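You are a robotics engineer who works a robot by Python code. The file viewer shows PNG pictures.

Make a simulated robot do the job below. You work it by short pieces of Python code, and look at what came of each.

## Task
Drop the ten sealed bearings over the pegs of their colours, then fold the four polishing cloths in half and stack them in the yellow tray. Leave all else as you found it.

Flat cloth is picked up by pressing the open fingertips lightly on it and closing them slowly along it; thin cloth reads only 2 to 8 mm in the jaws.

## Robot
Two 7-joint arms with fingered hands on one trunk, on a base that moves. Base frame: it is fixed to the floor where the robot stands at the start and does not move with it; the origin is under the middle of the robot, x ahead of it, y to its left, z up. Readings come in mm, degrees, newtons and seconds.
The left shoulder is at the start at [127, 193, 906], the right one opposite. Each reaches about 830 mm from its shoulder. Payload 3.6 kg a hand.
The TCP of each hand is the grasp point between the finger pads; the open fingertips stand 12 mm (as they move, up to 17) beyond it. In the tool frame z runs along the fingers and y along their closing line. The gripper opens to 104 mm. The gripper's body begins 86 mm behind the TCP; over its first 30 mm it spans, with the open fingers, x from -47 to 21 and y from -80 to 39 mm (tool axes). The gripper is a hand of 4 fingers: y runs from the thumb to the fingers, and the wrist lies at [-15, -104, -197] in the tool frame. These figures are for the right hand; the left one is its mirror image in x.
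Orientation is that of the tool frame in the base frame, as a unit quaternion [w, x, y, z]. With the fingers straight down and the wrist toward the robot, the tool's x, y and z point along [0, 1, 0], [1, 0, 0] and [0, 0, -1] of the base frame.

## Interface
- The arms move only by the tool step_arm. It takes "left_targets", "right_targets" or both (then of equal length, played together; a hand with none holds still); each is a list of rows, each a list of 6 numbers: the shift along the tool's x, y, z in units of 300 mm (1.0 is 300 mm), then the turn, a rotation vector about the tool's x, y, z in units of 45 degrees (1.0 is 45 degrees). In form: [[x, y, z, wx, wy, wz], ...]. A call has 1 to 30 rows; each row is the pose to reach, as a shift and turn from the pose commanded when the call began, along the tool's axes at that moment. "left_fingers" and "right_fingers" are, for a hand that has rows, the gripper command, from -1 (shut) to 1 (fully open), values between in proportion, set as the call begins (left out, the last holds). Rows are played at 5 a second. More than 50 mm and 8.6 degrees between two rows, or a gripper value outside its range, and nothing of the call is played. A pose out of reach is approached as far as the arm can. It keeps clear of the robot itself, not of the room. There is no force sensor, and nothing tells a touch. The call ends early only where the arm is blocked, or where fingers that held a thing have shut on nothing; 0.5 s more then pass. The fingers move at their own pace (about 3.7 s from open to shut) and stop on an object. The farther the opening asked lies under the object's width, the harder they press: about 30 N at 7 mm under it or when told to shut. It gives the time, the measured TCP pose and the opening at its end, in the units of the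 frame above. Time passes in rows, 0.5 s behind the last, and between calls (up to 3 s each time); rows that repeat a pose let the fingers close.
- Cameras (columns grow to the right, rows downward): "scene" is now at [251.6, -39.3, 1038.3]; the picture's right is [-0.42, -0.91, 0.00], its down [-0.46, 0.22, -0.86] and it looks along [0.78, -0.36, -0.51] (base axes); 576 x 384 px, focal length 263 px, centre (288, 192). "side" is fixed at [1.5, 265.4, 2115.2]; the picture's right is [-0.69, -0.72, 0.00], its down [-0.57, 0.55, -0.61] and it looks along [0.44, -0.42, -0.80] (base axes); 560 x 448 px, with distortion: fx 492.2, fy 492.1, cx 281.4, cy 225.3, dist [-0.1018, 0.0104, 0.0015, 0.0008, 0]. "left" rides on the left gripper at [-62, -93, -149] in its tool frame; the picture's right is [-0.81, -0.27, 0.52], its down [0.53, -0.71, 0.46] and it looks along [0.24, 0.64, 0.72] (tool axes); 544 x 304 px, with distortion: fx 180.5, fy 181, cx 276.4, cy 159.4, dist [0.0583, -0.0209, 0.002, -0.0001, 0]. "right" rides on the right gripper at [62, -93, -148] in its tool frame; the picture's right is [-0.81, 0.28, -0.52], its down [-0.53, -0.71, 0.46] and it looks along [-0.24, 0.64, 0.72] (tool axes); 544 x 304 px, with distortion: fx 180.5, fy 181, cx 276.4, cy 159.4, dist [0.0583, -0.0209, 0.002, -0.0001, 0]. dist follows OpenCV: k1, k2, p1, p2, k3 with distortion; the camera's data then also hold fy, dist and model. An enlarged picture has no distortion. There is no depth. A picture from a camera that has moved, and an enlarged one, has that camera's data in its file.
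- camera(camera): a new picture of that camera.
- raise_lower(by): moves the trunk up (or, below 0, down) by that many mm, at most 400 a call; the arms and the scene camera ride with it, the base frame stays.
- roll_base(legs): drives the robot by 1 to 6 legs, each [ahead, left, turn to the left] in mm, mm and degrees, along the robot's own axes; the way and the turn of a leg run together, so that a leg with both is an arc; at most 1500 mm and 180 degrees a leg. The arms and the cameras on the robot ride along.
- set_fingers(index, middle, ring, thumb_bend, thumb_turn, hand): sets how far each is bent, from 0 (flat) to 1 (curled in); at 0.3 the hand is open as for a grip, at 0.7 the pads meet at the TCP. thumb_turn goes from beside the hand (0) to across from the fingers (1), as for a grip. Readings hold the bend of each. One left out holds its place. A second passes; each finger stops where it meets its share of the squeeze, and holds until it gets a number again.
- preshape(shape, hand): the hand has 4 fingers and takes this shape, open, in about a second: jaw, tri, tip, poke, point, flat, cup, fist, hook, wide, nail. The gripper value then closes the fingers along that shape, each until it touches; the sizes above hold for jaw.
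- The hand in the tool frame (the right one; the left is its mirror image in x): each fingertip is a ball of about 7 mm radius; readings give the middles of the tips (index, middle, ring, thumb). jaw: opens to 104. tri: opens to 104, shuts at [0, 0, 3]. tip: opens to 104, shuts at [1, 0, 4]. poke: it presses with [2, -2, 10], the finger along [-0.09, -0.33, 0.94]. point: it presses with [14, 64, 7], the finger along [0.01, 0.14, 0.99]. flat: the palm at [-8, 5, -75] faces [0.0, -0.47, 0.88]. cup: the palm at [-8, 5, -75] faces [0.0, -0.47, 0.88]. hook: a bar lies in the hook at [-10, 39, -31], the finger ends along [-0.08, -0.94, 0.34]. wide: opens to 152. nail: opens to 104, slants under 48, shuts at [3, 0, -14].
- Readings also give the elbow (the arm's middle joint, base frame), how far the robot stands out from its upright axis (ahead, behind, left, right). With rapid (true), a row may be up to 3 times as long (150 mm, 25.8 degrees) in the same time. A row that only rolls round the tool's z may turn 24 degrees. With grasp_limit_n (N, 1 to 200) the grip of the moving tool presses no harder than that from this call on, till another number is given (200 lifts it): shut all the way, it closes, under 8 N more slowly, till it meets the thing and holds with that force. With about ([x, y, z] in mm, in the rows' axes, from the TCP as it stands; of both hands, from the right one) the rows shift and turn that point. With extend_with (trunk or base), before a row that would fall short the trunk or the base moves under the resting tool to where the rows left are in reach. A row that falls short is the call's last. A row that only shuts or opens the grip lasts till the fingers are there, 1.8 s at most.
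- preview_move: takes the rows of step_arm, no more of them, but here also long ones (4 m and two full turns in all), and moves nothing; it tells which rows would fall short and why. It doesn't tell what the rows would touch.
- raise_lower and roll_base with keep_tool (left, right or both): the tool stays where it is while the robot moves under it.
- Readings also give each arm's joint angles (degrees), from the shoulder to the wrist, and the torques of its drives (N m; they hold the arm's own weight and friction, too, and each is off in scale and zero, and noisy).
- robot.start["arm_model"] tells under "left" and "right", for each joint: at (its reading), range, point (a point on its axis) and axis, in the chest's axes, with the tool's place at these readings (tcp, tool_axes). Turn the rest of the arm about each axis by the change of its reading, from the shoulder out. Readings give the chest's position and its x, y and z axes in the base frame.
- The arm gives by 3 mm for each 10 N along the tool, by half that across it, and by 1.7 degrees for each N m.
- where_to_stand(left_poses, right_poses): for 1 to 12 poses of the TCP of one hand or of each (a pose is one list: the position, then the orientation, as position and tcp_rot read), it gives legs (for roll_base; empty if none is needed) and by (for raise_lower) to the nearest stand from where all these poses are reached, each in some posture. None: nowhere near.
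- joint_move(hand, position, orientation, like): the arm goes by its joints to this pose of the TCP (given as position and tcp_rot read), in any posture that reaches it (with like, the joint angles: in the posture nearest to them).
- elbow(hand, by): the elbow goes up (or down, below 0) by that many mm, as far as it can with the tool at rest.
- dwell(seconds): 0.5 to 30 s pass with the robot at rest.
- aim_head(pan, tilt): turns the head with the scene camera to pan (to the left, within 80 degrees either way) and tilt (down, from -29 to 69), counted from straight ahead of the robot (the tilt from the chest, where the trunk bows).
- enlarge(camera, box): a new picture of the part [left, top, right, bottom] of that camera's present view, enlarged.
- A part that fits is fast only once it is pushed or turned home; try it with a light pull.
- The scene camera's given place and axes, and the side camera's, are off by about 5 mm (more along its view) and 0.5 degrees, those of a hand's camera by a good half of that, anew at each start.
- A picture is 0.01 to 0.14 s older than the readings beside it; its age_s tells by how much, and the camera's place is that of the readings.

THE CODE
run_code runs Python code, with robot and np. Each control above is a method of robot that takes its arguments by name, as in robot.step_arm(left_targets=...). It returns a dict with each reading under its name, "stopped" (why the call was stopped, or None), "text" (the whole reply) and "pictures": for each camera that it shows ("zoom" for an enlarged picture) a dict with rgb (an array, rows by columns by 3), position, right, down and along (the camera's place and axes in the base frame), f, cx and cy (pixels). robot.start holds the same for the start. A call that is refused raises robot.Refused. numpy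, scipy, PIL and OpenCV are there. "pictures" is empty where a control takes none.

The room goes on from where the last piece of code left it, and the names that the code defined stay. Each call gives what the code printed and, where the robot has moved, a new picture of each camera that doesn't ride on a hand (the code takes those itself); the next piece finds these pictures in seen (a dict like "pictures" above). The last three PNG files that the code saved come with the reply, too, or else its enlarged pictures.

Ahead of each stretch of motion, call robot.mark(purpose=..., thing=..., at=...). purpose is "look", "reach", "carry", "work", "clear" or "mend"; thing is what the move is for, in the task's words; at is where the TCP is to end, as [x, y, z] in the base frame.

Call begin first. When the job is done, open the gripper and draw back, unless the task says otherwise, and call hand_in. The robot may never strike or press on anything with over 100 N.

Request:
begin()

```text
The code runs in /workdir/runs/start0.
time_s: 0.0
left_position: [530.5, -46.8, 1030.5]
left_tcp_rot: [-0.001, 0.707, 0.707, -0.001]
left_width: 103.6
left_shape: jaw
left_bend: [0.3, 0.3, 0.3, 0.3, 0.97]
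left_fingertips: [[-5.5, 58.3, 2.7], [10.1, 59.0, 4.0], [27.9, 60.4, 0.4], [0.1, -58.2, 2.7]]
left_joint angles: [164.1, 8.6, -67.3, 81.2, 80.6, -110.6, 69.8]
left_joint torques: [12.96, 1.73, 6.5, -2.16, -0.65, 0.38, 0.07]
left_elbow: [388.0, 213.0, 1078.0]
right_position: [290.5, -435.7, 964.5]
right_tcp_rot: [0.0, 0.707, 0.707, 0.0]
right_width: 103.6
right_shape: jaw
right_bend: [0.3, 0.3, 0.3, 0.3, 0.97]
right_fingertips: [[5.9, 57.1, 3.4], [-11.2, 59.2, 4.1], [-28.3, 58.8, 0.9], [0.9, -58.7, 1.6]]
right_joint angles: [-26.6, 75.2, 136.6, 116.0, 108.6, -115.2, 17.0]
right_joint torques: [0.29, 4.65, 3.23, -1.57, -0.16, 0.7, 0.01]
right_elbow: [62.0, -499.0, 905.0]
trunk travel left (down, up): [-141.0, 395.0]
robot x, y, heading: [1.3, -0.6, -0.2]
stands out: [610.0, 300.0, 280.0, 560.0]
chest position: [111.9, -0.0, 919.7]
chest axes: [[0.733, 0.0, -0.6803], [0.0, 1.0, 0.0], [0.6803, 0.0, 0.733]]
head pan, tilt: [-24.9, 30.7]
at 0 s; pictures: scene, side
```

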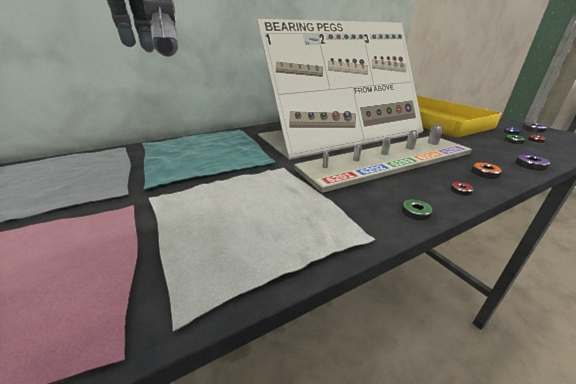

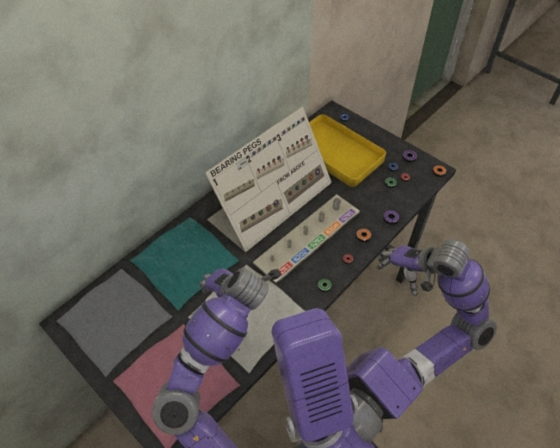

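```python
import json
from PIL import Image
s=robot.start
for k,v in s.items():
    if k!='pictures': print(k, v)
for k,p in s['pictures'].items():
    print(k,{a:b for a,b in p.items() if a!='rgb'})
r=robot.enlarge(camera='scene',box=[250,10,430,160])
z=r['pictures']['zoom']; print({a:b for a,b in z.items() if a!='rgb'}, z['rgb'].shape)
Image.fromarray(z['rgb']).save('z1.png')
r=robot.enlarge(camera='scene',box=[300,110,480,230])
z=r['pictures']['zoom']; Image.fromarray(z['rgb']).save('z2.png')
r=robot.enlarge(camera='side',box=[240,90,470,310])
z=r['pictures']['zoom']; Image.fromarray(z['rgb']).save('z3.png')
```

```text
stopped None
text time_s: 0.0
left_position: [530.5, -46.8, 1030.5]
left_tcp_rot: [-0.001, 0.707, 0.707, -0.001]
left_width: 103.6
left_shape: jaw
left_bend: [0.3, 0.3, 0.3, 0.3, 0.97]
left_fingertips: [[-5.5, 58.3, 2.7], [10.1, 59.0, 4.0], [27.9, 60.4, 0.4], [0.1, -58.2, 2.7]]
left_joint angles: [164.1, 8.6, -67.3, 81.2, 80.6, -110.6, 69.8]
left_joint torques: [12.96, 1.73, 6.5, -2.16, -0.65, 0.38, 0.07]
left_elbow: [388.0, 213.0, 1078.0]
right_position: [290.5, -435.7, 964.5]
right_tcp_rot: [0.0, 0.707, 0.707, 0.0]
right_width: 103.6
right_shape: jaw
right_bend: [0.3, 0.3, 0.3, 0.3, 0.97]
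right_fingertips: [[5.9, 57.1, 3.4], [-11.2, 59.2, 4.1], [-28.3, 58.8, 0.9], [0.9, -58.7, 1.6]]
right_joint angles: [-26.6, 75.2, 136.6, 116.0, 108.6, -115.2, 17.0]
right_joint torques: [0.29, 4.65, 3.23, -1.57, -0.16, 0.7, 0.01]
right_elbow: [62.0, -499.0, 905.0]
trunk travel left (down, up): [-141.0, 395.0]
robot x, y, heading: [1.3, -0.6, -0.2]
stands out: [610.0, 300.0, 280.0, 560.0]
chest position: [111.9, -0.0, 919.7]
chest axes: [[0.733, 0.0, -0.6803], [0.0, 1.0, 0.0], [0.6803, 0.0, 0.733]]
head pan, tilt: [-24.9, 30.7]
time_s 0.0
left_position [530.5, -46.8, 1030.5]
left_tcp_rot [-0.001, 0.707, 0.707, -0.001]
left_width 103.6
left_shape jaw
left_bend [0.3, 0.3, 0.3, 0.3, 0.97]
left_fingertips [[-5.5, 58.3, 2.7], [10.1, 59.0, 4.0], [27.9, 60.4, 0.4], [0.1, -58.2, 2.7]]
left_joint angles [164.1, 8.6, -67.3, 81.2, 80.6, -110.6, 69.8]
left_joint torques [12.96, 1.73, 6.5, -2.16, -0.65, 0.38, 0.07]
left_elbow [388.0, 213.0, 1078.0]
right_position [290.5, -435.7, 964.5]
right_tcp_rot [0.0, 0.707, 0.707, 0.0]
right_width 103.6
right_shape jaw
right_bend [0.3, 0.3, 0.3, 0.3, 0.97]
right_fingertips [[5.9, 57.1, 3.4], [-11.2, 59.2, 4.1], [-28.3, 58.8, 0.9], [0.9, -58.7, 1.6]]
right_joint angles [-26.6, 75.2, 136.6, 116.0, 108.6, -115.2, 17.0]
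right_joint torques [0.29, 4.65, 3.23, -1.57, -0.16, 0.7, 0.01]
right_elbow [62.0, -499.0, 905.0]
trunk travel left (down, up) [-141.0, 395.0]
robot x, y, heading [1.3, -0.6, -0.2]
stands out [610.0, 300.0, 280.0, 560.0]
chest position [111.9, -0.0, 919.7]
chest axes [[0.733, 0.0, -0.6803], [0.0, 1.0, 0.0], [0.6803, 0.0, 0.733]]
head pan, tilt [-24.9, 30.7]
arm_model {'left': {'at': [164.13, 8.62, -67.27, 81.22, 80.57, -110.6, 69.81], 'range': [[-66.0, 170.0], [-23.0, 147.0], [-147.0, 147.0], [2.0, 144.0], [-164.0, 164.0], [-115.0, 115.0], [-172.0, 172.0]], 'point': [[20.0, 124.6, 0.0], [20.0, 192.6, 0.0], [45.3, 206.6, 89.0], [94.6, 212.8, 303.7], [77.3, 140.2, 365.1], [20.7, -31.8, 439.7], [74.9, -31.8, 430.0]], 'axis': [[0.0, -1.0, 0.0], [-0.9619, 0.0, 0.2734], [-0.2704, -0.1499, -0.951], [0.903, -0.382, -0.1965], [0.2887, 0.8784, -0.3809], [-0.166, -0.3459, -0.9235], [-0.9842, -0.0003, 0.177]], 'slides': [False, False, False, False, False, False, False], 'tcp': [231.4, -46.8, 366.0], 'tool_axes': [[-0.0004, 1.0, -0.0007], [0.7337, 0.0008, 0.6795], [0.6795, -0.0003, -0.7337]]}, 'right': {'at': [-26.58, 75.15, 136.58, 115.99, 108.55, -115.19, 17.0], 'range': [[-66.0, 170.0], [-23.0, 147.0], [-147.0, 147.0], [2.0, 144.0], [-164.0, 164.0], [-115.0, 115.0], [-172.0, 172.0]], 'point': [[20.0, -124.6, 0.0], [20.0, -192.6, 0.0], [9.3, -283.1, -21.5], [-26.0, -499.3, -44.7], [-58.1, -502.5, 46.4], [-110.3, -450.5, 227.9], [-56.2, -450.5, 218.2]], 'axis': [[0.0, -1.0, 0.0], [-0.8943, 0.0, 0.4474], [-0.1147, -0.9666, -0.2292], [-0.9288, 0.1862, -0.3205], [-0.2666, 0.2652, 0.9266], [0.0514, -0.9561, 0.2884], [0.9844, -0.0002, -0.176]], 'slides': [False, False, False, False, False, False, False], 'tcp': [100.4, -435.6, 154.3], 'tool_axes': [[0.0001, 1.0, -0.0006], [0.733, 0.0004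, 0.6802], [0.6802, -0.0005, -0.733]]}}
scene {'position': array([ 251.6,  -39.3, 1038.3]), 'right': array([-0.4217, -0.9067,  0.    ]), 'down': array([-0.4625,  0.2151, -0.8601]), 'along': array([ 0.7799, -0.3627, -0.51  ]), 'f': 262.6, 'cx': 288.0, 'cy': 192.0, 'age_s': 0.016}
right {'position': array([ 198.5, -374.7, 1113.2]), 'right': array([ 0.2746, -0.8108,  0.5169]), 'down': array([-0.7139, -0.532 , -0.4553]), 'along': array([ 0.6442, -0.244 , -0.7249]), 'f': 180.5, 'cx': 276.4, 'cy': 159.4, 'fy': 181.0, 'dist': array([ 0.0583, -0.0209,  0.002 , -0.0001,  0.    ]), 'model': 'radial', 'age_s': 0.045}
left {'position': array([ 437.8, -109.1, 1179.3]), 'right': array([-0.2762, -0.81  , -0.5174]), 'down': array([-0.7136,  0.5335, -0.4542]), 'along': array([ 0.6439,  0.2437, -0.7253]), 'f': 180.5, 'cx': 276.4, 'cy': 159.4, 'fy': 181.0, 'dist': array([ 0.0583, -0.0209,  0.002 , -0.0001,  0.    ]), 'model': 'radial', 'age_s': 0.045}
side {'position': array([1.5000e+00, 2.6540e+02, 2.1152e+03]), 'right': array([-0.693 , -0.7209,  0.    ]), 'down': array([-0.5731,  0.5509, -0.6067]), 'along': array([ 0.4374, -0.4204, -0.795 ]), 'f': 492.2, 'cx': 281.4, 'cy': 225.3, 'fy': 492.1, 'dist': array([-0.1018,  0.0104,  0.0015,  0.0008,  0.    ]), 'model': 'radial', 'age_s': 0.032}
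{'position': array([ 251.6,  -39.3, 1038.3]), 'right': array([-0.4217, -0.9067,  0.    ]), 'down': array([-0.4625,  0.2151, -0.8601]), 'along': array([ 0.7799, -0.3627, -0.51  ]), 'f': 672.2, 'cx': 154.9, 'cy': 465.9, 'age_s': 0.016} (384, 576, 3)
at 0 s; pictures: z1.png, z2.png, z3.png
```

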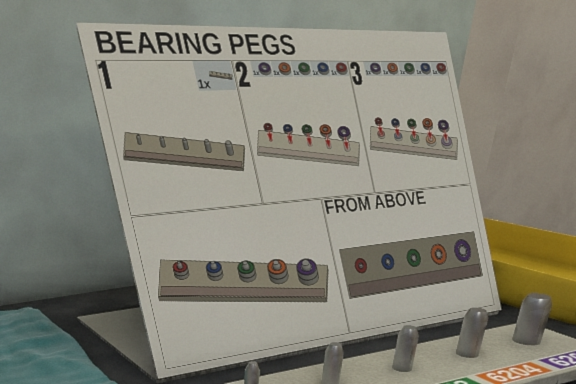

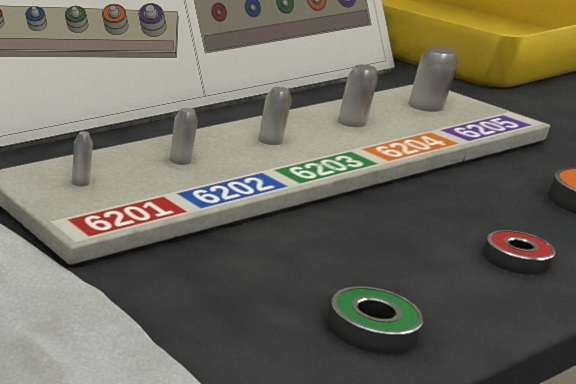

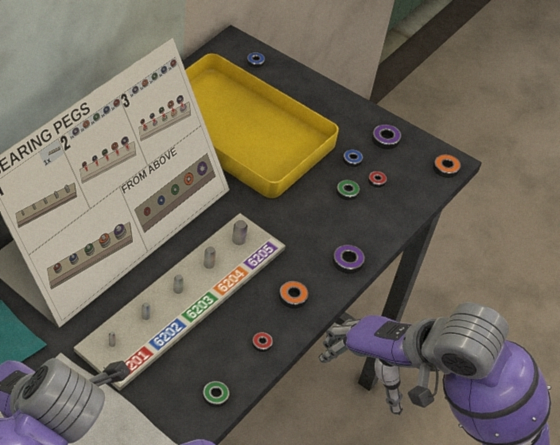

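```python
import cv2
from scipy.spatial.transform import Rotation as Rot
np.set_printoptions(precision=1,suppress=True)
def K_of(p):
    return np.array([[p['f'],0,p['cx']],[0,p.get('fy',p['f']),p['cy']],[0,0,1.]])
def Rm(p): return np.array([p['right'],p['down'],p['along']]).T
def ray(p,u,v):
    if 'dist' in p and p['dist'] is not None:
        xy=cv2.undistortPointsIter(np.array([[[u,v]]],float),K_of(p),np.array(p['dist'],float),None,None,(3,100,1e-9))[0,0]
    else:
        xy=np.array([(u-p['cx'])/p['f'],(v-p['cy'])/p.get('fy',p['f'])])
    d=Rm(p)@np.array([xy[0],xy[1],1.]); return np.array(p['position'],float),d/np.linalg.norm(d)
def onz(p,u,v,z):
    o,d=ray(p,u,v); return o+d*(z-o[2])/d[2]
def proj(p,P):
    P=np.atleast_2d(np.array(P,float))
    c=(P-np.array(p['position']))@Rm(p)
    d=np.array(p['dist'],float) if 'dist' in p and p['dist'] is not None else np.zeros(5)
    uv,_=cv2.projectPoints(c,np.zeros(3),np.zeros(3),K_of(p),d)
    return uv[:,0]
def tri(*obs):
    A=np.zeros((3,3));b=np.zeros(3);rs=[]
    for p,u,v in obs:
        o,d=ray(p,u,v);M=np.eye(3)-np.outer(d,d);A+=M;b+=M@o;rs.append((o,d))
    X=np.linalg.solve(A,b)
    return X,[float(np.linalg.norm(np.cross(X-o,d))) for o,d in rs]
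def zoom(cam,box,name=None):
    z=robot.enlarge(camera=cam,box=[int(b) for b in box])['pictures']['zoom']
    if name: Image.fromarray(z['rgb']).save(name)
    return z
def save(p,name,k=1):
    im=Image.fromarray(p['rgb'])
    if k!=1: im=im.resize((int(im.width*k),int(im.height*k)),Image.LANCZOS)
    im.save(name)
zA=zoom('scene',[396,100,576,220],'z1.png')
zB=zoom('side',[330,100,460,204],'z2.png')
zC=zoom('side',[250,190,400,310],'z3.png')
for z in (zA,zB,zC): print({a:b for a,b in z.items() if a!='rgb'}, z['rgb'].shape)
```

```text
{'position': array([ 251.6,  -39.3, 1038.3]), 'right': array([-0.4, -0.9,  0. ]), 'down': array([-0.5,  0.2, -0.9]), 'along': array([ 0.8, -0.4, -0.5]), 'f': 840.2, 'cx': -345.6, 'cy': 294.4, 'age_s': 0.016} (384, 576, 3)
{'position': array([   1.5,  265.4, 2115.2]), 'right': array([-0.7, -0.7,  0. ]), 'down': array([-0.6,  0.6, -0.6]), 'along': array([ 0.4, -0.4, -0.8]), 'f': 2052.8, 'cx': -201.8, 'cy': 534.2, 'age_s': 0.032} (445, 560, 3)
{'position': array([   1.5,  265.4, 2115.2]), 'right': array([-0.7, -0.7,  0. ]), 'down': array([-0.6,  0.6, -0.6]), 'along': array([ 0.4, -0.4, -0.8]), 'f': 1814.0, 'cx': 117.7, 'cy': 130.9, 'age_s': 0.032} (445, 560, 3)
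at 0 s; pictures: z1.png, z2.png, z3.png
```

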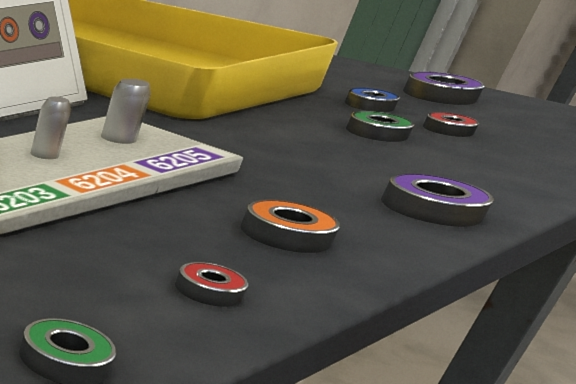

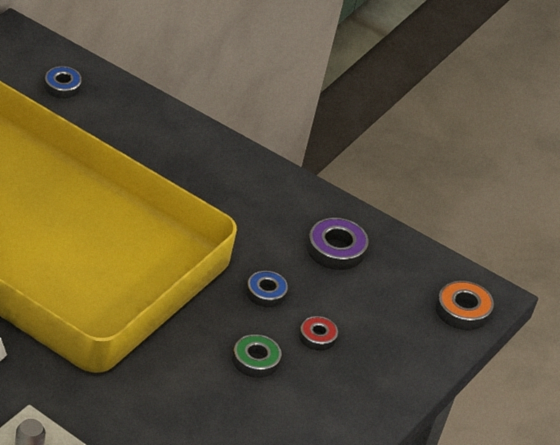

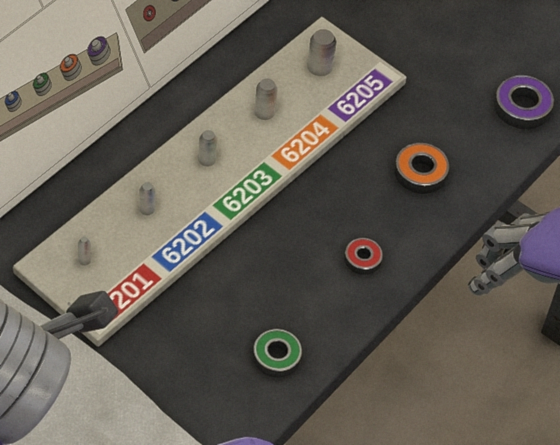

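```python
np.set_printoptions(precision=3,suppress=True)
obs={'green1':((zA,69,340),(zC,277,349)),'red1':((zA,213,276),(zC,364,253)),'orange1':((zA,292,215),(zC,422,163)),'purple1':((zA,439,189),(zC,525,97)),
'green2':((zA,380,119),(zB,257,351)),'red2':((zA,452,118),(zB,319,330)),'blue1':((zA,373,93),(zB,267,285)),'purple2':((zA,445,79),(zB,339,237)),
'peg5top':((zA,133,83),(zC,323,36)),'peg4top':((zA,57,99),(zC,266,84)),'board corner':((zA,243,158),(zC,406,78))}
for k,o in obs.items(): print(k,*tri(*o))
pl=robot.camera(camera='left')['pictures']['left'];pr=robot.camera(camera='right')['pictures']['right']
save(pl,'z1.png',2);save(pr,'z2.png',2)
```

```text
green1 [ 464.191 -356.289  818.587] [3.680809808416428, 3.680809808416585]
red1 [ 479.328 -481.573  814.976] [4.088163373517134, 4.088163373517094]
orange1 [ 505.658 -588.73   818.627] [3.8805502232119813, 3.880550223211743]
purple1 [ 489.583 -714.081  818.716] [4.184754072740834, 4.184754072740943]
green2 [ 590.822 -839.035  816.347] [4.492220779508296, 4.492220779508085]
red2 [ 569.689 -898.28   815.088] [4.41443483300019, 4.414434833000187]
blue1 [ 633.36  -906.731  816.787] [4.341957390630053, 4.341957390629782]
purple2 [ 624.837 -997.514  819.896] [4.648809421542572, 4.648809421542263]
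peg5top [ 643.93  -604.477  861.149] [4.056031413478308, 4.056031413478138]
peg4top [ 641.072 -526.664  860.863] [3.7443811284436745, 3.7443811284437993]
board corner [ 578.821 -651.801  819.037] [4.077213230082215, 4.077213230082257]
at 0 s; pictures: z1.png, z2.png
```

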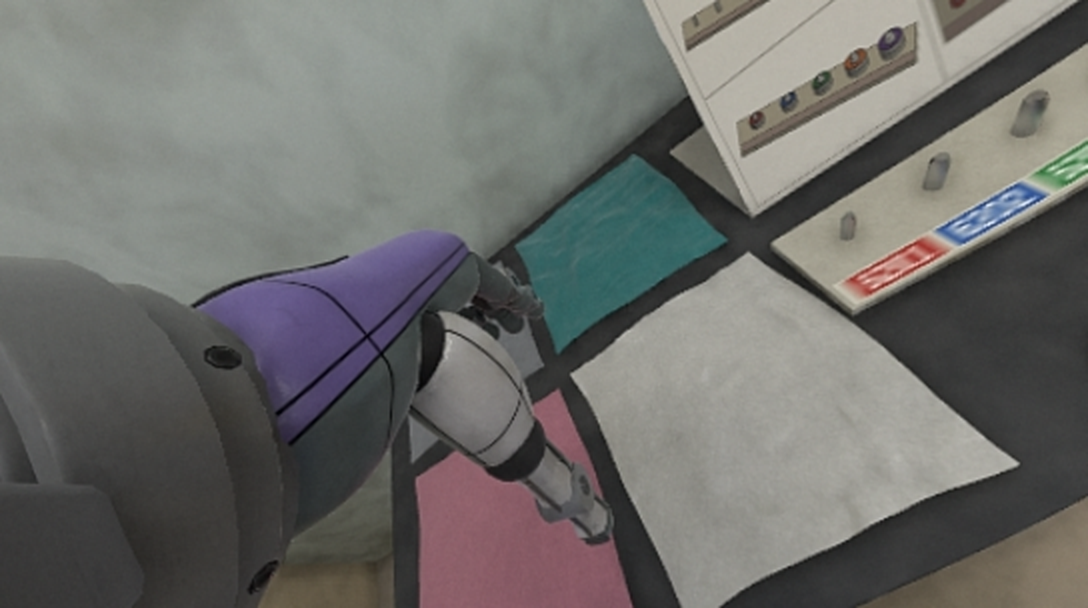

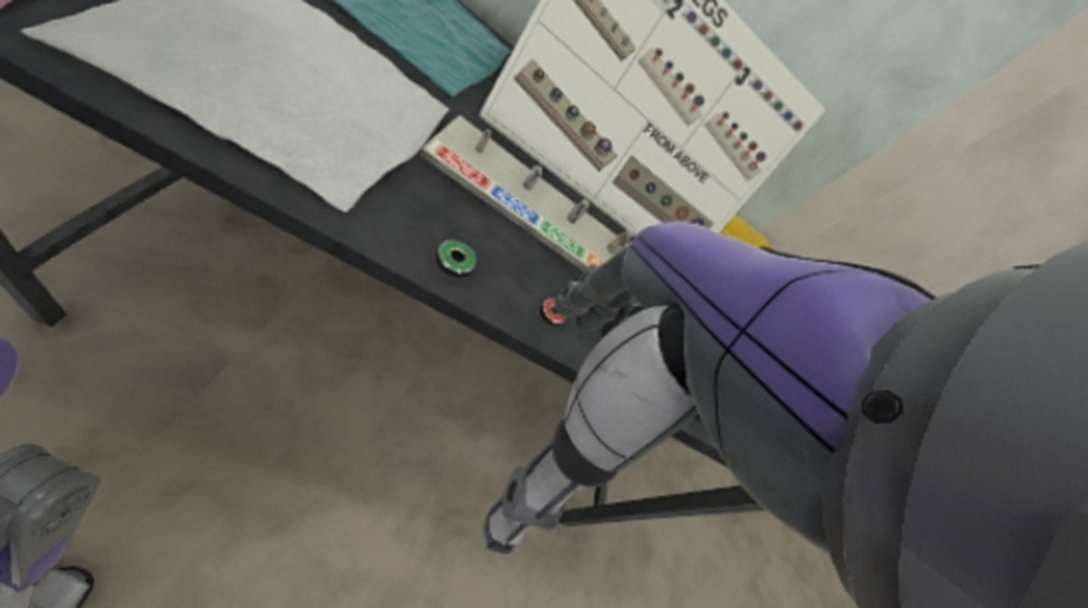

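```python
def ortho(p,xr,yr,z,s=1.0,grid=50,img=None):
    # image: up=+x, left=+y
    xs=np.arange(xr[1],xr[0],-1/s);ys=np.arange(yr[1],yr[0],-1/s)
    X,Y=np.meshgrid(xs,ys,indexing='ij')
    P=np.stack([X.ravel(),Y.ravel(),np.full(X.size,z)],1)
    c=(P-np.array(p['position']))@Rm(p)
    xn=c[:,0]/c[:,2];yn=c[:,1]/c[:,2]
    bad=c[:,2]<=0
    if 'dist' in p and p['dist'] is not None:
        k1,k2,p1,p2,k3=p['dist'];r2=xn*xn+yn*yn
        bad|=r2>3.5
        f=1+k1*r2+k2*r2**2+k3*r2**3
        xn,yn=xn*f+2*p1*xn*yn+p2*(r2+2*xn*xn),yn*f+p1*(r2+2*yn*yn)+2*p2*xn*yn
    u=(p['f']*xn+p['cx']);v=(p.get('fy',p['f'])*yn+p['cy'])
    u[bad]=-10
    im=cv2.remap(np.ascontiguousarray(p['rgb']),u.reshape(X.shape).astype(np.float32),v.reshape(X.shape).astype(np.float32),cv2.INTER_CUBIC)
    if grid:
        ov=im.copy()
        for x in range(int(np.ceil(xr[0]/grid))*grid,int(xr[1]),grid):
            r=int(round((xr[1]-x)*s));cv2.line(ov,(0,r),(im.shape[1],r),(255,255,0),1)
        for y in range(int(np.ceil(yr[0]/grid))*grid,int(yr[1]),grid):
            c_=int(round((yr[1]-y)*s));cv2.line(ov,(c_,0),(c_,im.shape[0]),(255,255,0),1)
        im=cv2.addWeighted(im,0.75,ov,0.25,0)
        for x in range(int(np.ceil(xr[0]/grid))*grid,int(xr[1]),grid):
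            r=int(round((xr[1]-x)*s));cv2.putText(im,str(x),(0,r-2),0,0.35,(255,255,255),1)
        for y in range(int(np.ceil(yr[0]/grid))*grid,int(yr[1]),grid):
            c_=int(round((yr[1]-y)*s));cv2.putText(im,str(y),(c_-12,10),0,0.35,(255,255,255),1)
    return im
ps=zoom('side',[20,70,480,440]); 
Image.fromarray(ortho(ps,(300,1100),(-1200,450),805,0.75,100)).save('z1.png')
Image.fromarray(ortho(robot.start['pictures']['scene'],(300,1100),(-1200,450),805,0.75,100)).save('z2.png')
```

```text
at 0 s; pictures: z1.png, z2.png
```

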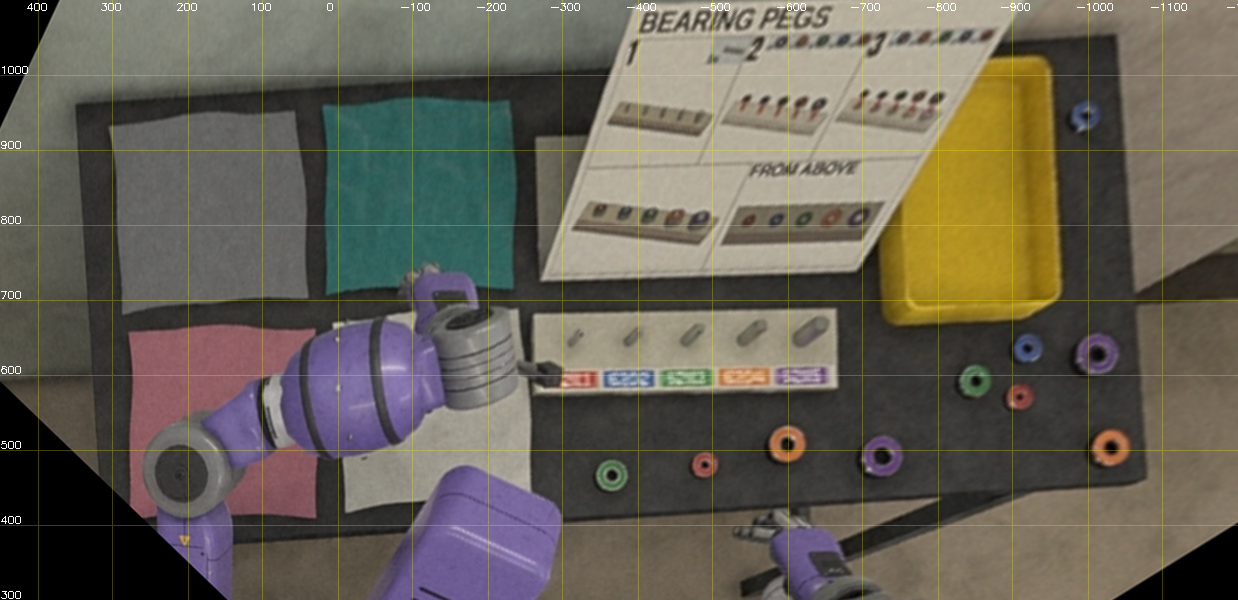

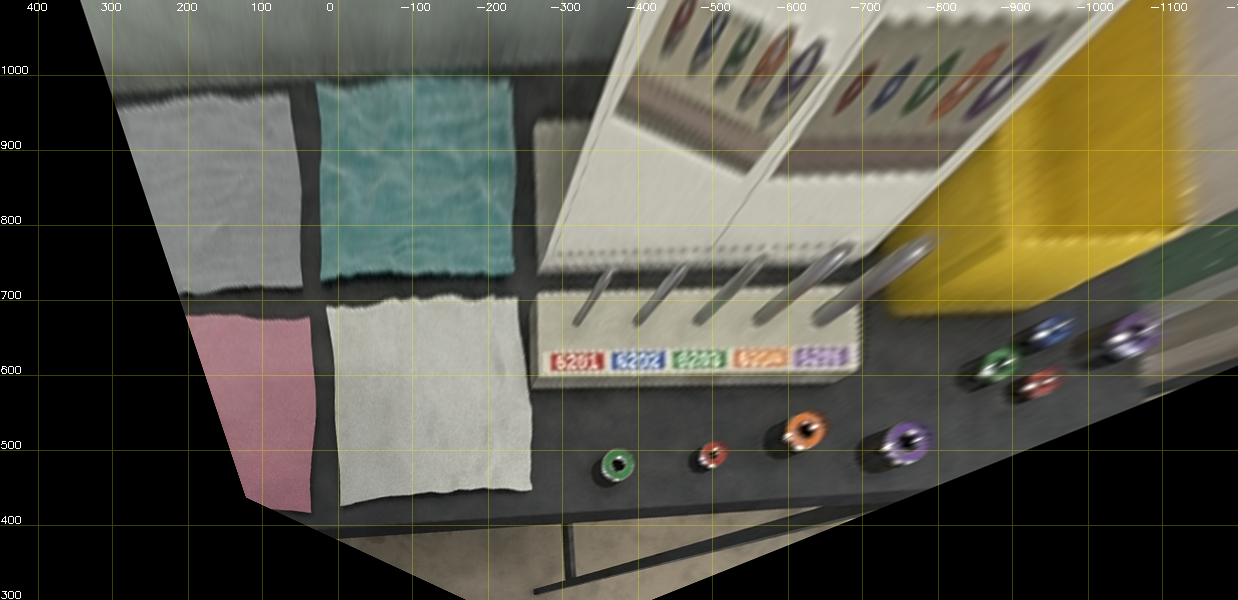

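```python
def Rdown(yaw=0,pitch=0,roll=0):
    # yaw: heading of tool y (deg, to the left of +x); pitch: fingers lean forward
    R0=np.array([[0,1,0],[1,0,0],[0,0,-1.]]).T
    return Rot.from_euler('z',yaw,degrees=True).as_matrix()@Rot.from_euler('y',-pitch,degrees=True).as_matrix()@Rot.from_euler('x',roll,degrees=True).as_matrix()@R0
def q_of(R):
    q=Rot.from_matrix(R).as_quat(); return [float(q[3]),float(q[0]),float(q[1]),float(q[2])]
def R_of(q): return Rot.from_quat([q[1],q[2],q[3],q[0]]).as_matrix()
def pose(p,R): return [float(x) for x in p]+q_of(R)
print('blue2',onz(zB,63,77,816),'orange2',onz(zB,466,299,819), 'purple2',onz(zB,339,237,820))
print('wheel',onz(pr,35,290,80),onz(pr,25,240,200))
B=[(464,-356),(479,-482),(506,-589),(490,-714),(591,-839),(570,-898),(633,-907),(625,-997),(497,-1020),(935,-985)]
P=[(643,-310),(643,-604)]
for name,pts in [('all',B+P),('noblue2',B[:-1]+P),('far',B[3:]+P),('blue2',B[-1:]),('near',B[:4]+P)]:
    r=robot.where_to_stand(right_poses=[pose((x,y,820),Rdown()) for x,y in pts])
    print(name,r['text'])
```

```text
blue2 [ 937.982 -986.967  816.   ] orange2 [  497.517 -1017.489   819.   ] purple2 [ 620.204 -998.503  820.   ]
wheel [  72.757 -110.749   80.   ] [181.78  -24.021 200.   ]
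all legs: None
by: None
noblue2 legs: [[75.0, -450.0, 0.0]]
by: 200.0
far legs: None
by: None
blue2 legs: [[300.0, -600.0, 0.0]]
by: 0.0
near legs: [[75.0, -150.0, 0.0]]
by: -100.0
at 0 s; pictures: scene, side
```

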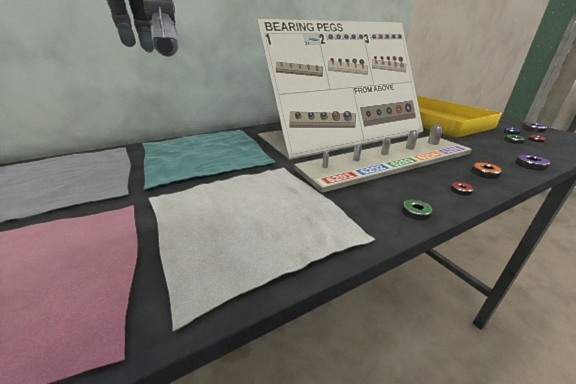

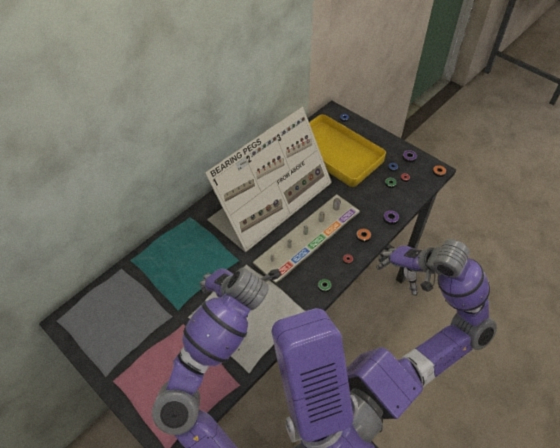

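```python
from scipy.optimize import least_squares
AM=robot.start['arm_model']
CH0=np.array(robot.start['chest position']);CA0=np.array(robot.start['chest axes']).T
def rodr(a,t):
    K=np.array([[0,-a[2],a[1]],[a[2],0,-a[0]],[-a[1],a[0],0]]);return np.eye(3)+np.sin(t)*K+(1-np.cos(t))*K@K
_M={h:dict(at=np.array(AM[h]['at']),pt=np.array(AM[h]['point']),ax=np.array(AM[h]['axis'])/np.linalg.norm(AM[h]['axis'],axis=1)[:,None],tcp=np.array(AM[h]['tcp']),R=np.array(AM[h]['tool_axes']).T,rg=np.array(AM[h]['range'])) for h in ('left','right')}
def fk(h,q,ch=CH0,ca=CA0,full=False):
    m=_M[h];R=np.eye(3);t=np.zeros(3);pts=[];axs=[]
    for i in range(7):
        pts.append(R@m['pt'][i]+t);axs.append(R@m['ax'][i])
        Ri=rodr(m['ax'][i],np.radians(q[i]-m['at'][i]));t=R@(m['pt'][i]-Ri@m['pt'][i])+t;R=R@Ri
    p=ch+ca@(R@m['tcp']+t);Rt=ca@R@m['R']
    if full: return p,Rt,np.array(pts)@ca.T+ch,np.array(axs)@ca.T
    return p,Rt
def ik(h,p,R,q0,ch=CH0,ca=CA0,it=60,margin=2):
    m=_M[h];q=np.array(q0,float);lo=m['rg'][:,0]+margin;hi=m['rg'][:,1]-margin
    q=np.clip(q,lo,hi)
    for _ in range(it):
        pp,RR,pts,axs=fk(h,q,ch,ca,True)
        e=np.r_[(p-pp),200*Rot.from_matrix(R@RR.T).as_rotvec()]
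        if np.linalg.norm(e)<0.3: break
        J=np.vstack([np.cross(axs,pp-pts).T,200*axs.T])
        free=np.ones(7,bool)
        for _k in range(3):
            Jf=J*free
            dq=np.degrees(Jf.T@np.linalg.solve(Jf@Jf.T+100*np.eye(6),e))
            mx=np.abs(dq).max()
            if mx>15: dq*=15/mx
            v=((q+dq<lo)&(q<=lo+1e-6))|((q+dq>hi)&(q>=hi-1e-6))
            if not v.any(): break
            free&=~v
        q=np.clip(q+dq,lo,hi)
    return q,np.linalg.norm(e)
for h in ('left','right'):
    print(fk(h,robot.start[h+'_joint angles'],full=True)[2])
qR0=robot.start['right_joint angles'];qL0=robot.start['left_joint angles']
import time
t=time.time()
seeds=[qR0,qL0,[40,40,40,90,60,-80,0],[60,60,0,80,90,-80,0]]
for dz in (0,150,300,390):
    print('dz',dz)
    for x in range(850,250,-50):
        row=''
        for y in range(200,-750,-50):
            ok=''
            for i,sd in enumerate(seeds):
                q,e=ik('right',np.array([x,y,820.]),Rdown(),sd,CH0+[0,0,dz],it=30)
                if e<1: ok=str(i);break
            row+=ok or '.'
        print(x,row)
print(time.time()-t)
```

```text
[[ 126.56   124.6    906.094]
 [ 126.56   192.6    906.094]
 [ 205.681  206.568  954.081]
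 [ 387.953  212.685 1077.811]
 [ 417.101  140.067 1134.533]
 [ 426.473  -31.972 1227.637]
 [ 459.55   -31.954 1183.615]]
[[ 126.56  -124.6    906.094]
 [ 126.56  -192.6    906.094]
 [ 104.161 -283.121  897.649]
 [  62.674 -499.351  904.743]
 [ 101.126 -502.47   993.357]
 [ 186.301 -450.304 1161.876]
 [ 219.338 -450.262 1117.947]]
dz 0
850 ...................
800 .....111111........
750 ..111111000000.....
700 .11111100000000....
650 1111110000000000...
600 11111100000000000..
550 111110000000000000.
500 1111100000000000000
450 1111100..0000000000
400 11111......00000000
350 1111........0000000
300 .111........0000000
dz 150
850 ...................
800 ....11111111.......
750 ..111111000000.....
700 .111111000000000...
650 11111100000000000..
600 111111000000000000.
550 111110000000000000.
500 1111100000000000000
450 111110....000000000
400 1111........0000000
350 1111........0000000
300 .11..........000000
dz 300
850 ...................
800 .......111.........
750 ...1111111000......
700 ..1111110000000....
650 .111111000000000...
600 11111100000000000..
550 111111000000000001.
500 111111000000000001.
450 1111110000000000000
400 1111110000000000000
350 111111....000000000
300 11111......00000000
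dz 390
850 ...................
800 ...................
750 .....111111........
700 ...1111111001......
650 ..1111110000001....
600 .111111000000001...
550 11111110000000011..
500 11111110000000101..
450 111111100000000000.
400 111111100000000000.
350 1111111000000000000
300 1111110000000000000
12.01642632484436
at 0 s; pictures: none, as the robot has not moved
```

```python
sc0=robot.start['pictures']['scene'];sd0=robot.start['pictures']['side']
print('card',tri((sc0,258,19),(sd0,206,174)),tri((sc0,404,25),(sd0,303,109)),tri((sc0,288,157),(sd0,245,252)))
def chest_at(bx,by,hd,dz):
    Rz=Rot.from_euler('z',hd,degrees=True).as_matrix()
    return np.array([bx,by,0])+Rz@(np.array([110.6,0,919.7+dz])),Rz@CA0
def best_margin(h,p,R,seed,ch,ca,steps=14):
    # walk the null space, return best margin posture
    m=_M[h];q,e=ik(h,np.array(p,float),R,seed,ch,ca,it=40,margin=0)
    if e>1: return -1,q
    def mg(q): 
        d=np.minimum(q-m['rg'][:,0],m['rg'][:,1]-q);return d.min()
    best=(mg(q),q)
    for sg in (1,-1):
        qq=q.copy();pn=None
        for _ in range(steps):
            pp,RR,pts,axs=fk(h,qq,ch,ca,True)
            J=np.vstack([np.cross(axs,pp-pts).T,200*axs.T]);n=np.linalg.svd(J)[2][-1]
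            if pn is None: n=n*sg
            elif n@pn<0: n=-n
            pn=n
            qq,e=ik(h,np.array(p,float),R,qq+8*n,ch,ca,it=6,margin=0)
            if e>1 or mg(qq)<best[0]-3: break
            if mg(qq)>best[0]: best=(mg(qq),qq.copy())
    return best
PEG=[(643,-310),(643,-384),(643,-455),(643,-527),(643,-604)]
for st in [(60,-400,0,100),(60,-400,0,200),(80,-450,0,200),(80,-450,0,260)]:
    ch,ca=chest_at(*st);print(st)
    for pt in B[:9]+[PEG[0],PEG[1],PEG[4]]:
        z=820 if pt in B else 880
        print(pt,[int(best_margin('right',(*pt,z),Rdown(yw),qR0,ch,ca)[0]) for yw in (-30,-15,0,15,30,45,60,75)])
```

```text
card (array([ 865.469, -258.093, 1069.297]), [1.5149046370408286, 1.5149046370409585]) (array([ 879.132, -676.258, 1064.474]), [0.5291559195208402, 0.5291559195207438]) (array([ 718.566, -259.555,  818.993]), [2.8595078911589575, 2.8595078911589797])
(60, -400, 0, 100)
(464, -356) [-1, -1, -1, -1, -1, -1, 0, 2]
(479, -482) [-1, -1, -1, -1, -1, -1, 2, 8]
(506, -589) [-1, -1, -1, -1, 0, 5, 11, 17]
(490, -714) [-1, -1, 0, 4, 10, 16, 22, 28]
(591, -839) [28, 31, 35, 41, 49, 44, 36, 31]
(570, -898) [33, 37, 42, 49, 51, 41, 34, 26]
(633, -907) [47, 51, 51, 49, 40, 32, 27, -1]
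(625, -997) [50, 50, 48, 38, 29, -1, -1, -1]
(497, -1020) [47, 48, 48, 44, 37, 30, 19, -1]
(643, -310) [-1, -1, -1, -1, -1, -1, -1, -1]
(643, -384) [-1, -1, -1, -1, -1, -1, -1, -1]
(643, -604) [17, 22, 26, 28, 30, 30, 28, 24]
(60, -400, 0, 200)
(464, -356) [-1, -1, -1, -1, -1, -1, 0, 2]
(479, -482) [-1, 0, -1, -1, -1, 1, 5, 11]
(506, -589) [0, -1, -1, 0, 4, 8, 14, 20]
(490, -714) [-1, 0, 3, 7, 13, 18, 25, 30]
(591, -839) [31, 33, 38, 44, 49, 34, 26, 23]
(570, -898) [36, 39, 45, 52, 42, 30, 23, 19]
(633, -907) [44, 46, 47, 41, 27, 20, 15, -1]
(625, -997) [45, 45, 35, 21, 11, -1, -1, -1]
(497, -1020) [49, 55, 60, 54, 45, 16, 10, -1]
(643, -310) [-1, -1, -1, -1, -1, -1, -1, -1]
(643, -384) [-1, -1, -1, -1, -1, -1, -1, -1]
(643, -604) [17, 22, 25, 27, 30, 29, 27, 24]
(80, -450, 0, 200)
(464, -356) [-1, -1, -1, -1, -1, -1, -1, -1]
(479, -482) [-1, -1, -1, -1, -1, 0, 3, 8]
(506, -589) [-1, -1, -1, -1, -1, 2, 7, 13]
(490, -714) [-1, -1, -1, -1, 3, 9, 14, 20]
(591, -839) [21, 23, 26, 32, 38, 45, 34, 28]
(570, -898) [24, 27, 32, 38, 45, 53, 32, 27]
(633, -907) [38, 40, 45, 50, 40, 29, 22, 19]
(625, -997) [51, 53, 52, 37, 25, 17, 11, -1]
(497, -1020) [35, 40, 47, 55, 50, 42, 33, 23]
(643, -310) [-1, -1, -1, -1, -1, -1, -1, -1]
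(643, -384) [-1, -1, -1, -1, -1, -1, -1, -1]
(643, -604) [10, 16, 20, 21, 25, 26, 25, 22]
(80, -450, 0, 260)
(464, -356) [-1, -1, -1, -1, -1, -1, -1, -1]
(479, -482) [-1, -1, -1, 0, 3, 5, 9, 13]
(506, -589) [5, 2, 1, 2, 4, 8, 13, 18]
(490, -714) [0, -1, 1, 4, 9, 14, 19, 25]
(591, -839) [26, 27, 31, 36, 42, 34, 26, 20]
(570, -898) [29, 32, 36, 42, 47, 29, 22, 18]
(633, -907) [40, 43, 43, 42, 26, 18, 14, 11]
(625, -997) [44, 45, 41, 22, 11, 7, -1, -1]
(497, -1020) [40, 45, 52, 60, 53, 45, 12, 10]
(643, -310) [-1, -1, -1, -1, -1, -1, -1, -1]
(643, -384) [-1, -1, -1, -1, -1, -1, -1, -1]
(643, -604) [9, 14, 18, 21, 23, 23, 23, 20]
at 0 s; pictures: none, as the robot has not moved
```

```python
qLm=np.array(qL0)*[1,1,-1,1,1,1,1]
for sg5,sg7 in [(1,1),(1,-1),(-1,1),(-1,-1)]:
    qq=np.array(qL0)*[1,1,-1,1,sg5,1,sg7];print(sg5,sg7,fk('right',qq)[0],fk('right',qq)[1][:,2])
    qq=np.array(qL0)*[1,1,1,1,sg5,1,sg7];print(' ',sg5,sg7,fk('right',qq)[0],fk('right',qq)[1][:,2])
ch,ca=chest_at(0,0,0,150)
rng=np.random.default_rng(0)
for pt in [(550,100),(550,-100),(450,-100),(550,-300),(450,-450)]:
    sols=[]
    for k in range(25):
        sd=rng.uniform(_M['right']['rg'][:,0],_M['right']['rg'][:,1])
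        q,e=ik('right',np.array([*pt,830.]),Rdown(20),sd,ch,ca,it=50)
        if e<1: sols.append(q)
    print(pt)
    for q in sorted(sols,key=lambda q:q[0])[::2]: print('   ',np.round(q),np.round(fk('right',q,ch,ca,True)[2][3]))
```

```text
1 1 [ 273.699 -381.936 1328.521] [-0.633  0.732  0.253]
  1 1 [ 530.48    46.908 1030.192] [-0.002  0.    -1.   ]
1 -1 [ 343.808 -366.012 1332.721] [0.432 0.653 0.622]
  1 -1 [ 572.481   -2.366 1061.723] [ 0.846 -0.391 -0.364]
-1 1 [ 515.918 -538.289 1029.583] [ 0.924  0.215 -0.316]
  -1 1 [ 379.256 -130.734 1373.783] [ 0.241 -0.828  0.506]
-1 -1 [ 461.969 -513.871  988.6  ] [ 0.018  0.154 -0.988]
  -1 -1 [ 320.559 -134.968 1332.271] [-0.802 -0.578  0.15 ]
(550, 100)
    [  73.  -21.  -30.  105.  -11. -105.   10.] [291. -67. 821.]
    [  97.    4.  -57.  105.   25. -100.   48.] [ 388. -193.  885.]
    [ 111.   11.  -72.  105. -142.   92. -118.] [ 417. -225.  947.]
    [ 168.   -3. -133.  105.   69.  -38.  102.] [ 391. -157. 1219.]
(550, -100)
    [-64. 130. 104. 124.  52. -74.  54.] [ 340. -413.  999.]
    [-10. 145.  38. 124.  54. -37.  87.] [ 350. -357. 1199.]
    [  71.    4.  -11.  124.   15. -112.    2.] [ 296. -210.  794.]
    [101.  46. -58. 124.  48. -83.  47.] [ 334. -399.  946.]
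    [ 141.   50. -106.  124.   56.  -60.   66.] [ 347. -412. 1081.]
    [ 150.   47. -116.  124.   56.  -54.   70.] [ 349. -405. 1112.]
(450, -100)
(550, -300)
    [-20. 102.  54. 116.  77. -44.  23.] [ 211. -493. 1081.]
    [ 12. 144.  -8. 116.  90.   3.  38.] [ 280. -379. 1254.]
    [  12.  141.   -6.  116. -155.    0.  -79.] [ 273. -392. 1247.]
    [ 13. 134.  -1. 116.  86.  -7.  36.] [ 260. -417. 1229.]
    [ 66.  63. -13. 116.  65. -75.  11.] [ 211. -467.  930.]
    [ 92.  77. -50. 116.  72. -58.  18.] [ 205. -492. 1012.]
    [ 145.   80. -109.  116. -104.   48. -158.] [ 209. -494. 1064.]
(450, -450)
    [-64.  74.  97. 112. -77.  45. 160.] [  72. -501. 1076.]
    [ 16.  62.  44. 112.  82. -76. -18.] [  85. -477.  930.]
    [  19.  145.  -44.  112. -115.  -33. -132.] [ 245. -388. 1270.]
    [ 47. 123. -42. 112. 160. -19. -61.] [ 135. -466. 1210.]
    [  51.   37.   43.  112.   59. -110.  -30.] [ 181. -395.  823.]
    [ 76. 111. -54. 112. -62.  31. 152.] [  91. -492. 1141.]
    [117. 106. -83. 112. 103. -45. -20.] [  72. -501. 1075.]
    [157.   7. 113. 112. 102.  84.  42.] [ 410. -255. 1172.]
    [168.  12. 121. 112.  95.  72.  40.] [ 380. -281. 1216.]
at 0 s; pictures: none, as the robot has not moved
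```

```python
qN=np.array([95,55,-45,110,60,-70,25.])
for st in [(20,-450,0,150),(40,-450,0,220),(60,-480,0,260),(0,-480,0,100)]:
    ch,ca=chest_at(*st);print(st)
    for pt in B[:9]+[PEG[0],PEG[1],PEG[4]]:
        z=820 if pt in B else 880
        print(pt,[int(best_margin('right',(*pt,z),Rdown(yw),qN,ch,ca,8)[0]) for yw in (-30,-15,0,15,30,45,60)])
```

```text
(20, -450, 0, 150)
(464, -356) [14, 19, 23, 19, 18, 18, 21]
(479, -482) [14, 10, 6, 5, 6, 8, 13]
(506, -589) [8, 5, 4, 5, 8, 12, 18]
(490, -714) [2, 1, 3, 6, 11, 17, 24]
(591, -839) [31, 33, 36, 42, 49, 54, 46]
(570, -898) [34, 36, 41, 47, 55, 50, 41]
(633, -907) [49, 52, 57, 61, 56, 47, 36]
(625, -997) [56, 61, 61, 56, 41, -1, -1]
(497, -1020) [42, 45, 46, 47, 38, 39, 28]
(643, -310) [9, 15, 20, 25, 28, 30, 31]
(643, -384) [23, 26, 31, 36, 41, 42, 42]
(643, -604) [21, 30, 34, 36, 40, 45, 47]
(40, -450, 0, 220)
(464, -356) [13, 17, 20, 20, 18, 18, 21]
(479, -482) [15, 10, 7, 5, 6, 8, 12]
(506, -589) [8, 5, 4, 5, 8, 12, 17]
(490, -714) [2, 2, 3, 7, 12, 17, 23]
(591, -839) [30, 32, 35, 41, 47, 55, 50]
(570, -898) [33, 36, 40, 46, 54, 54, 46]
(633, -907) [48, 50, 55, 62, 61, 51, 41]
(625, -997) [62, 66, 68, 58, 44, 17, -1]
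(497, -1020) [42, 45, 46, 40, 28, 42, 34]
(643, -310) [10, 16, 21, 26, 30, 32, 32]
(643, -384) [17, 26, 34, 39, 43, 45, 45]
(643, -604) [23, 30, 30, 31, 35, 41, 47]
(60, -480, 0, 260)
(464, -356) [8, 12, 12, 23, 24, 23, 25]
(479, -482) [15, 13, 11, 9, 9, 11, 14]
(506, -589) [11, 7, 6, 6, 8, 11, 16]
(490, -714) [2, 1, 2, 5, 9, 14, 20]
(591, -839) [27, 28, 31, 36, 42, 49, 56]
(570, -898) [29, 31, 35, 41, 47, 55, 51]
(633, -907) [43, 45, 49, 55, 63, 56, 48]
(625, -997) [55, 58, 64, 67, 56, 43, 19]
(497, -1020) [36, 41, 46, 37, 26, 19, 40]
(643, -310) [4, 11, 16, 21, 25, 27, 28]
(643, -384) [17, 24, 30, 34, 38, 40, 41]
(643, -604) [21, 29, 28, 29, 32, 37, 43]
(0, -480, 0, 100)
(464, -356) [13, 17, 22, 27, 25, 26, 28]
(479, -482) [16, 17, 13, 11, 12, 14, 18]
(506, -589) [14, 10, 9, 9, 12, 16, 21]
(490, -714) [5, 4, 5, 8, 12, 18, 24]
(591, -839) [33, 34, 37, 42, 48, 49, 42]
(570, -898) [34, 36, 40, 46, 53, 47, 38]
(633, -907) [41, 48, 52, 53, 49, 43, 35]
(625, -997) [47, 52, 54, 50, 43, 23, -1]
(497, -1020) [39, 43, 48, 50, 46, 38, 26]
(643, -310) [-1, 6, 12, 17, 21, 22, 22]
(643, -384) [16, 22, 27, 31, 33, 35, 34]
(643, -604) [22, 26, 32, 37, 42, 42, 40]
at 0 s; pictures: none, as the robot has not moved
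```

```python
S={}
def upd(r):
    global S
    S=dict(r); return r
def brief(r,hs=('right',)):
    out=['t=%.1f'%r['time_s']]
    if r.get('stopped'): out.append('STOPPED: %s'%r['stopped'])
    for h in hs:
        out.append('%s p=%s w=%s q=%s'%(h,r[h+'_position'],r[h+'_width'],np.round(r[h+'_joint angles']).astype(int).tolist()))
    print(' | '.join(out))
robot.mark(purpose='reach',thing='bearings',at=[290,-886,1125])
r=upd(robot.raise_lower(by=160));brief(r,('left','right'))
r=upd(robot.roll_base(legs=[[0,-450,0]]));brief(r,('left','right'))
r=upd(robot.aim_head(pan=-15,tilt=48));print(r['text'])
```

```text
t=2.6 | left p=[531.0, -46.7, 1190.0] w=103.6 q=[147, 3, -57, 73, 65, -115, 60] | right p=[290.3, -436.0, 1123.6] w=103.6 q=[-18, 81, 117, 115, 102, -115, 18]
t=6.9 | left p=[531.7, -488.1, 1190.6] w=103.6 q=[147, 3, -57, 73, 65, -115, 60] | right p=[293.0, -878.2, 1124.2] w=103.6 q=[-18, 81, 117, 115, 102, -115, 18]
time_s: 8.1
left_position: [531.7, -487.4, 1190.7]
left_tcp_rot: [0.0, 0.705, 0.709, -0.001]
left_width: 103.6
left_shape: jaw
left_bend: [0.3, 0.3, 0.3, 0.3, 0.97]
left_fingertips: [[-5.5, 58.3, 2.7], [10.1, 59.0, 4.0], [27.9, 60.4, 0.4], [0.1, -58.2, 2.7]]
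left_joint angles: [147.0, 3.3, -57.0, 73.4, 65.1, -115.0, 60.3]
left_joint torques: [14.75, 1.89, 6.59, -0.55, -0.54, 0.53, 0.07]
left_elbow: [369.0, -255.0, 1206.0]
right_position: [293.0, -877.6, 1124.3]
right_tcp_rot: [-0.001, 0.706, 0.708, -0.001]
right_width: 103.6
right_shape: jaw
right_bend: [0.3, 0.3, 0.3, 0.3, 0.97]
right_fingertips: [[5.9, 57.1, 3.4], [-11.2, 59.2, 4.1], [-28.3, 58.8, 0.9], [0.9, -58.7, 1.6]]
right_joint angles: [-18.3, 81.0, 117.3, 114.6, 102.3, -115.2, 18.3]
right_joint torques: [2.08, 8.24, 3.53, -1.26, -0.17, 0.67, 0.02]
right_elbow: [63.0, -948.0, 1067.0]
trunk travel left (down, up): [-300.0, 236.0]
robot x, y, heading: [3.5, -443.7, 0.4]
stands out: [610.0, 280.0, 260.0, 570.0]
chest position: [71.0, -442.8, 1081.7]
chest axes: [[0.8265, 0.0038, -0.5629], [-0.0046, 1.0, 0.0], [0.5629, 0.0026, 0.8265]]
head pan, tilt: [-15.1, 47.9]
at 8 s; pictures: scene, side
```

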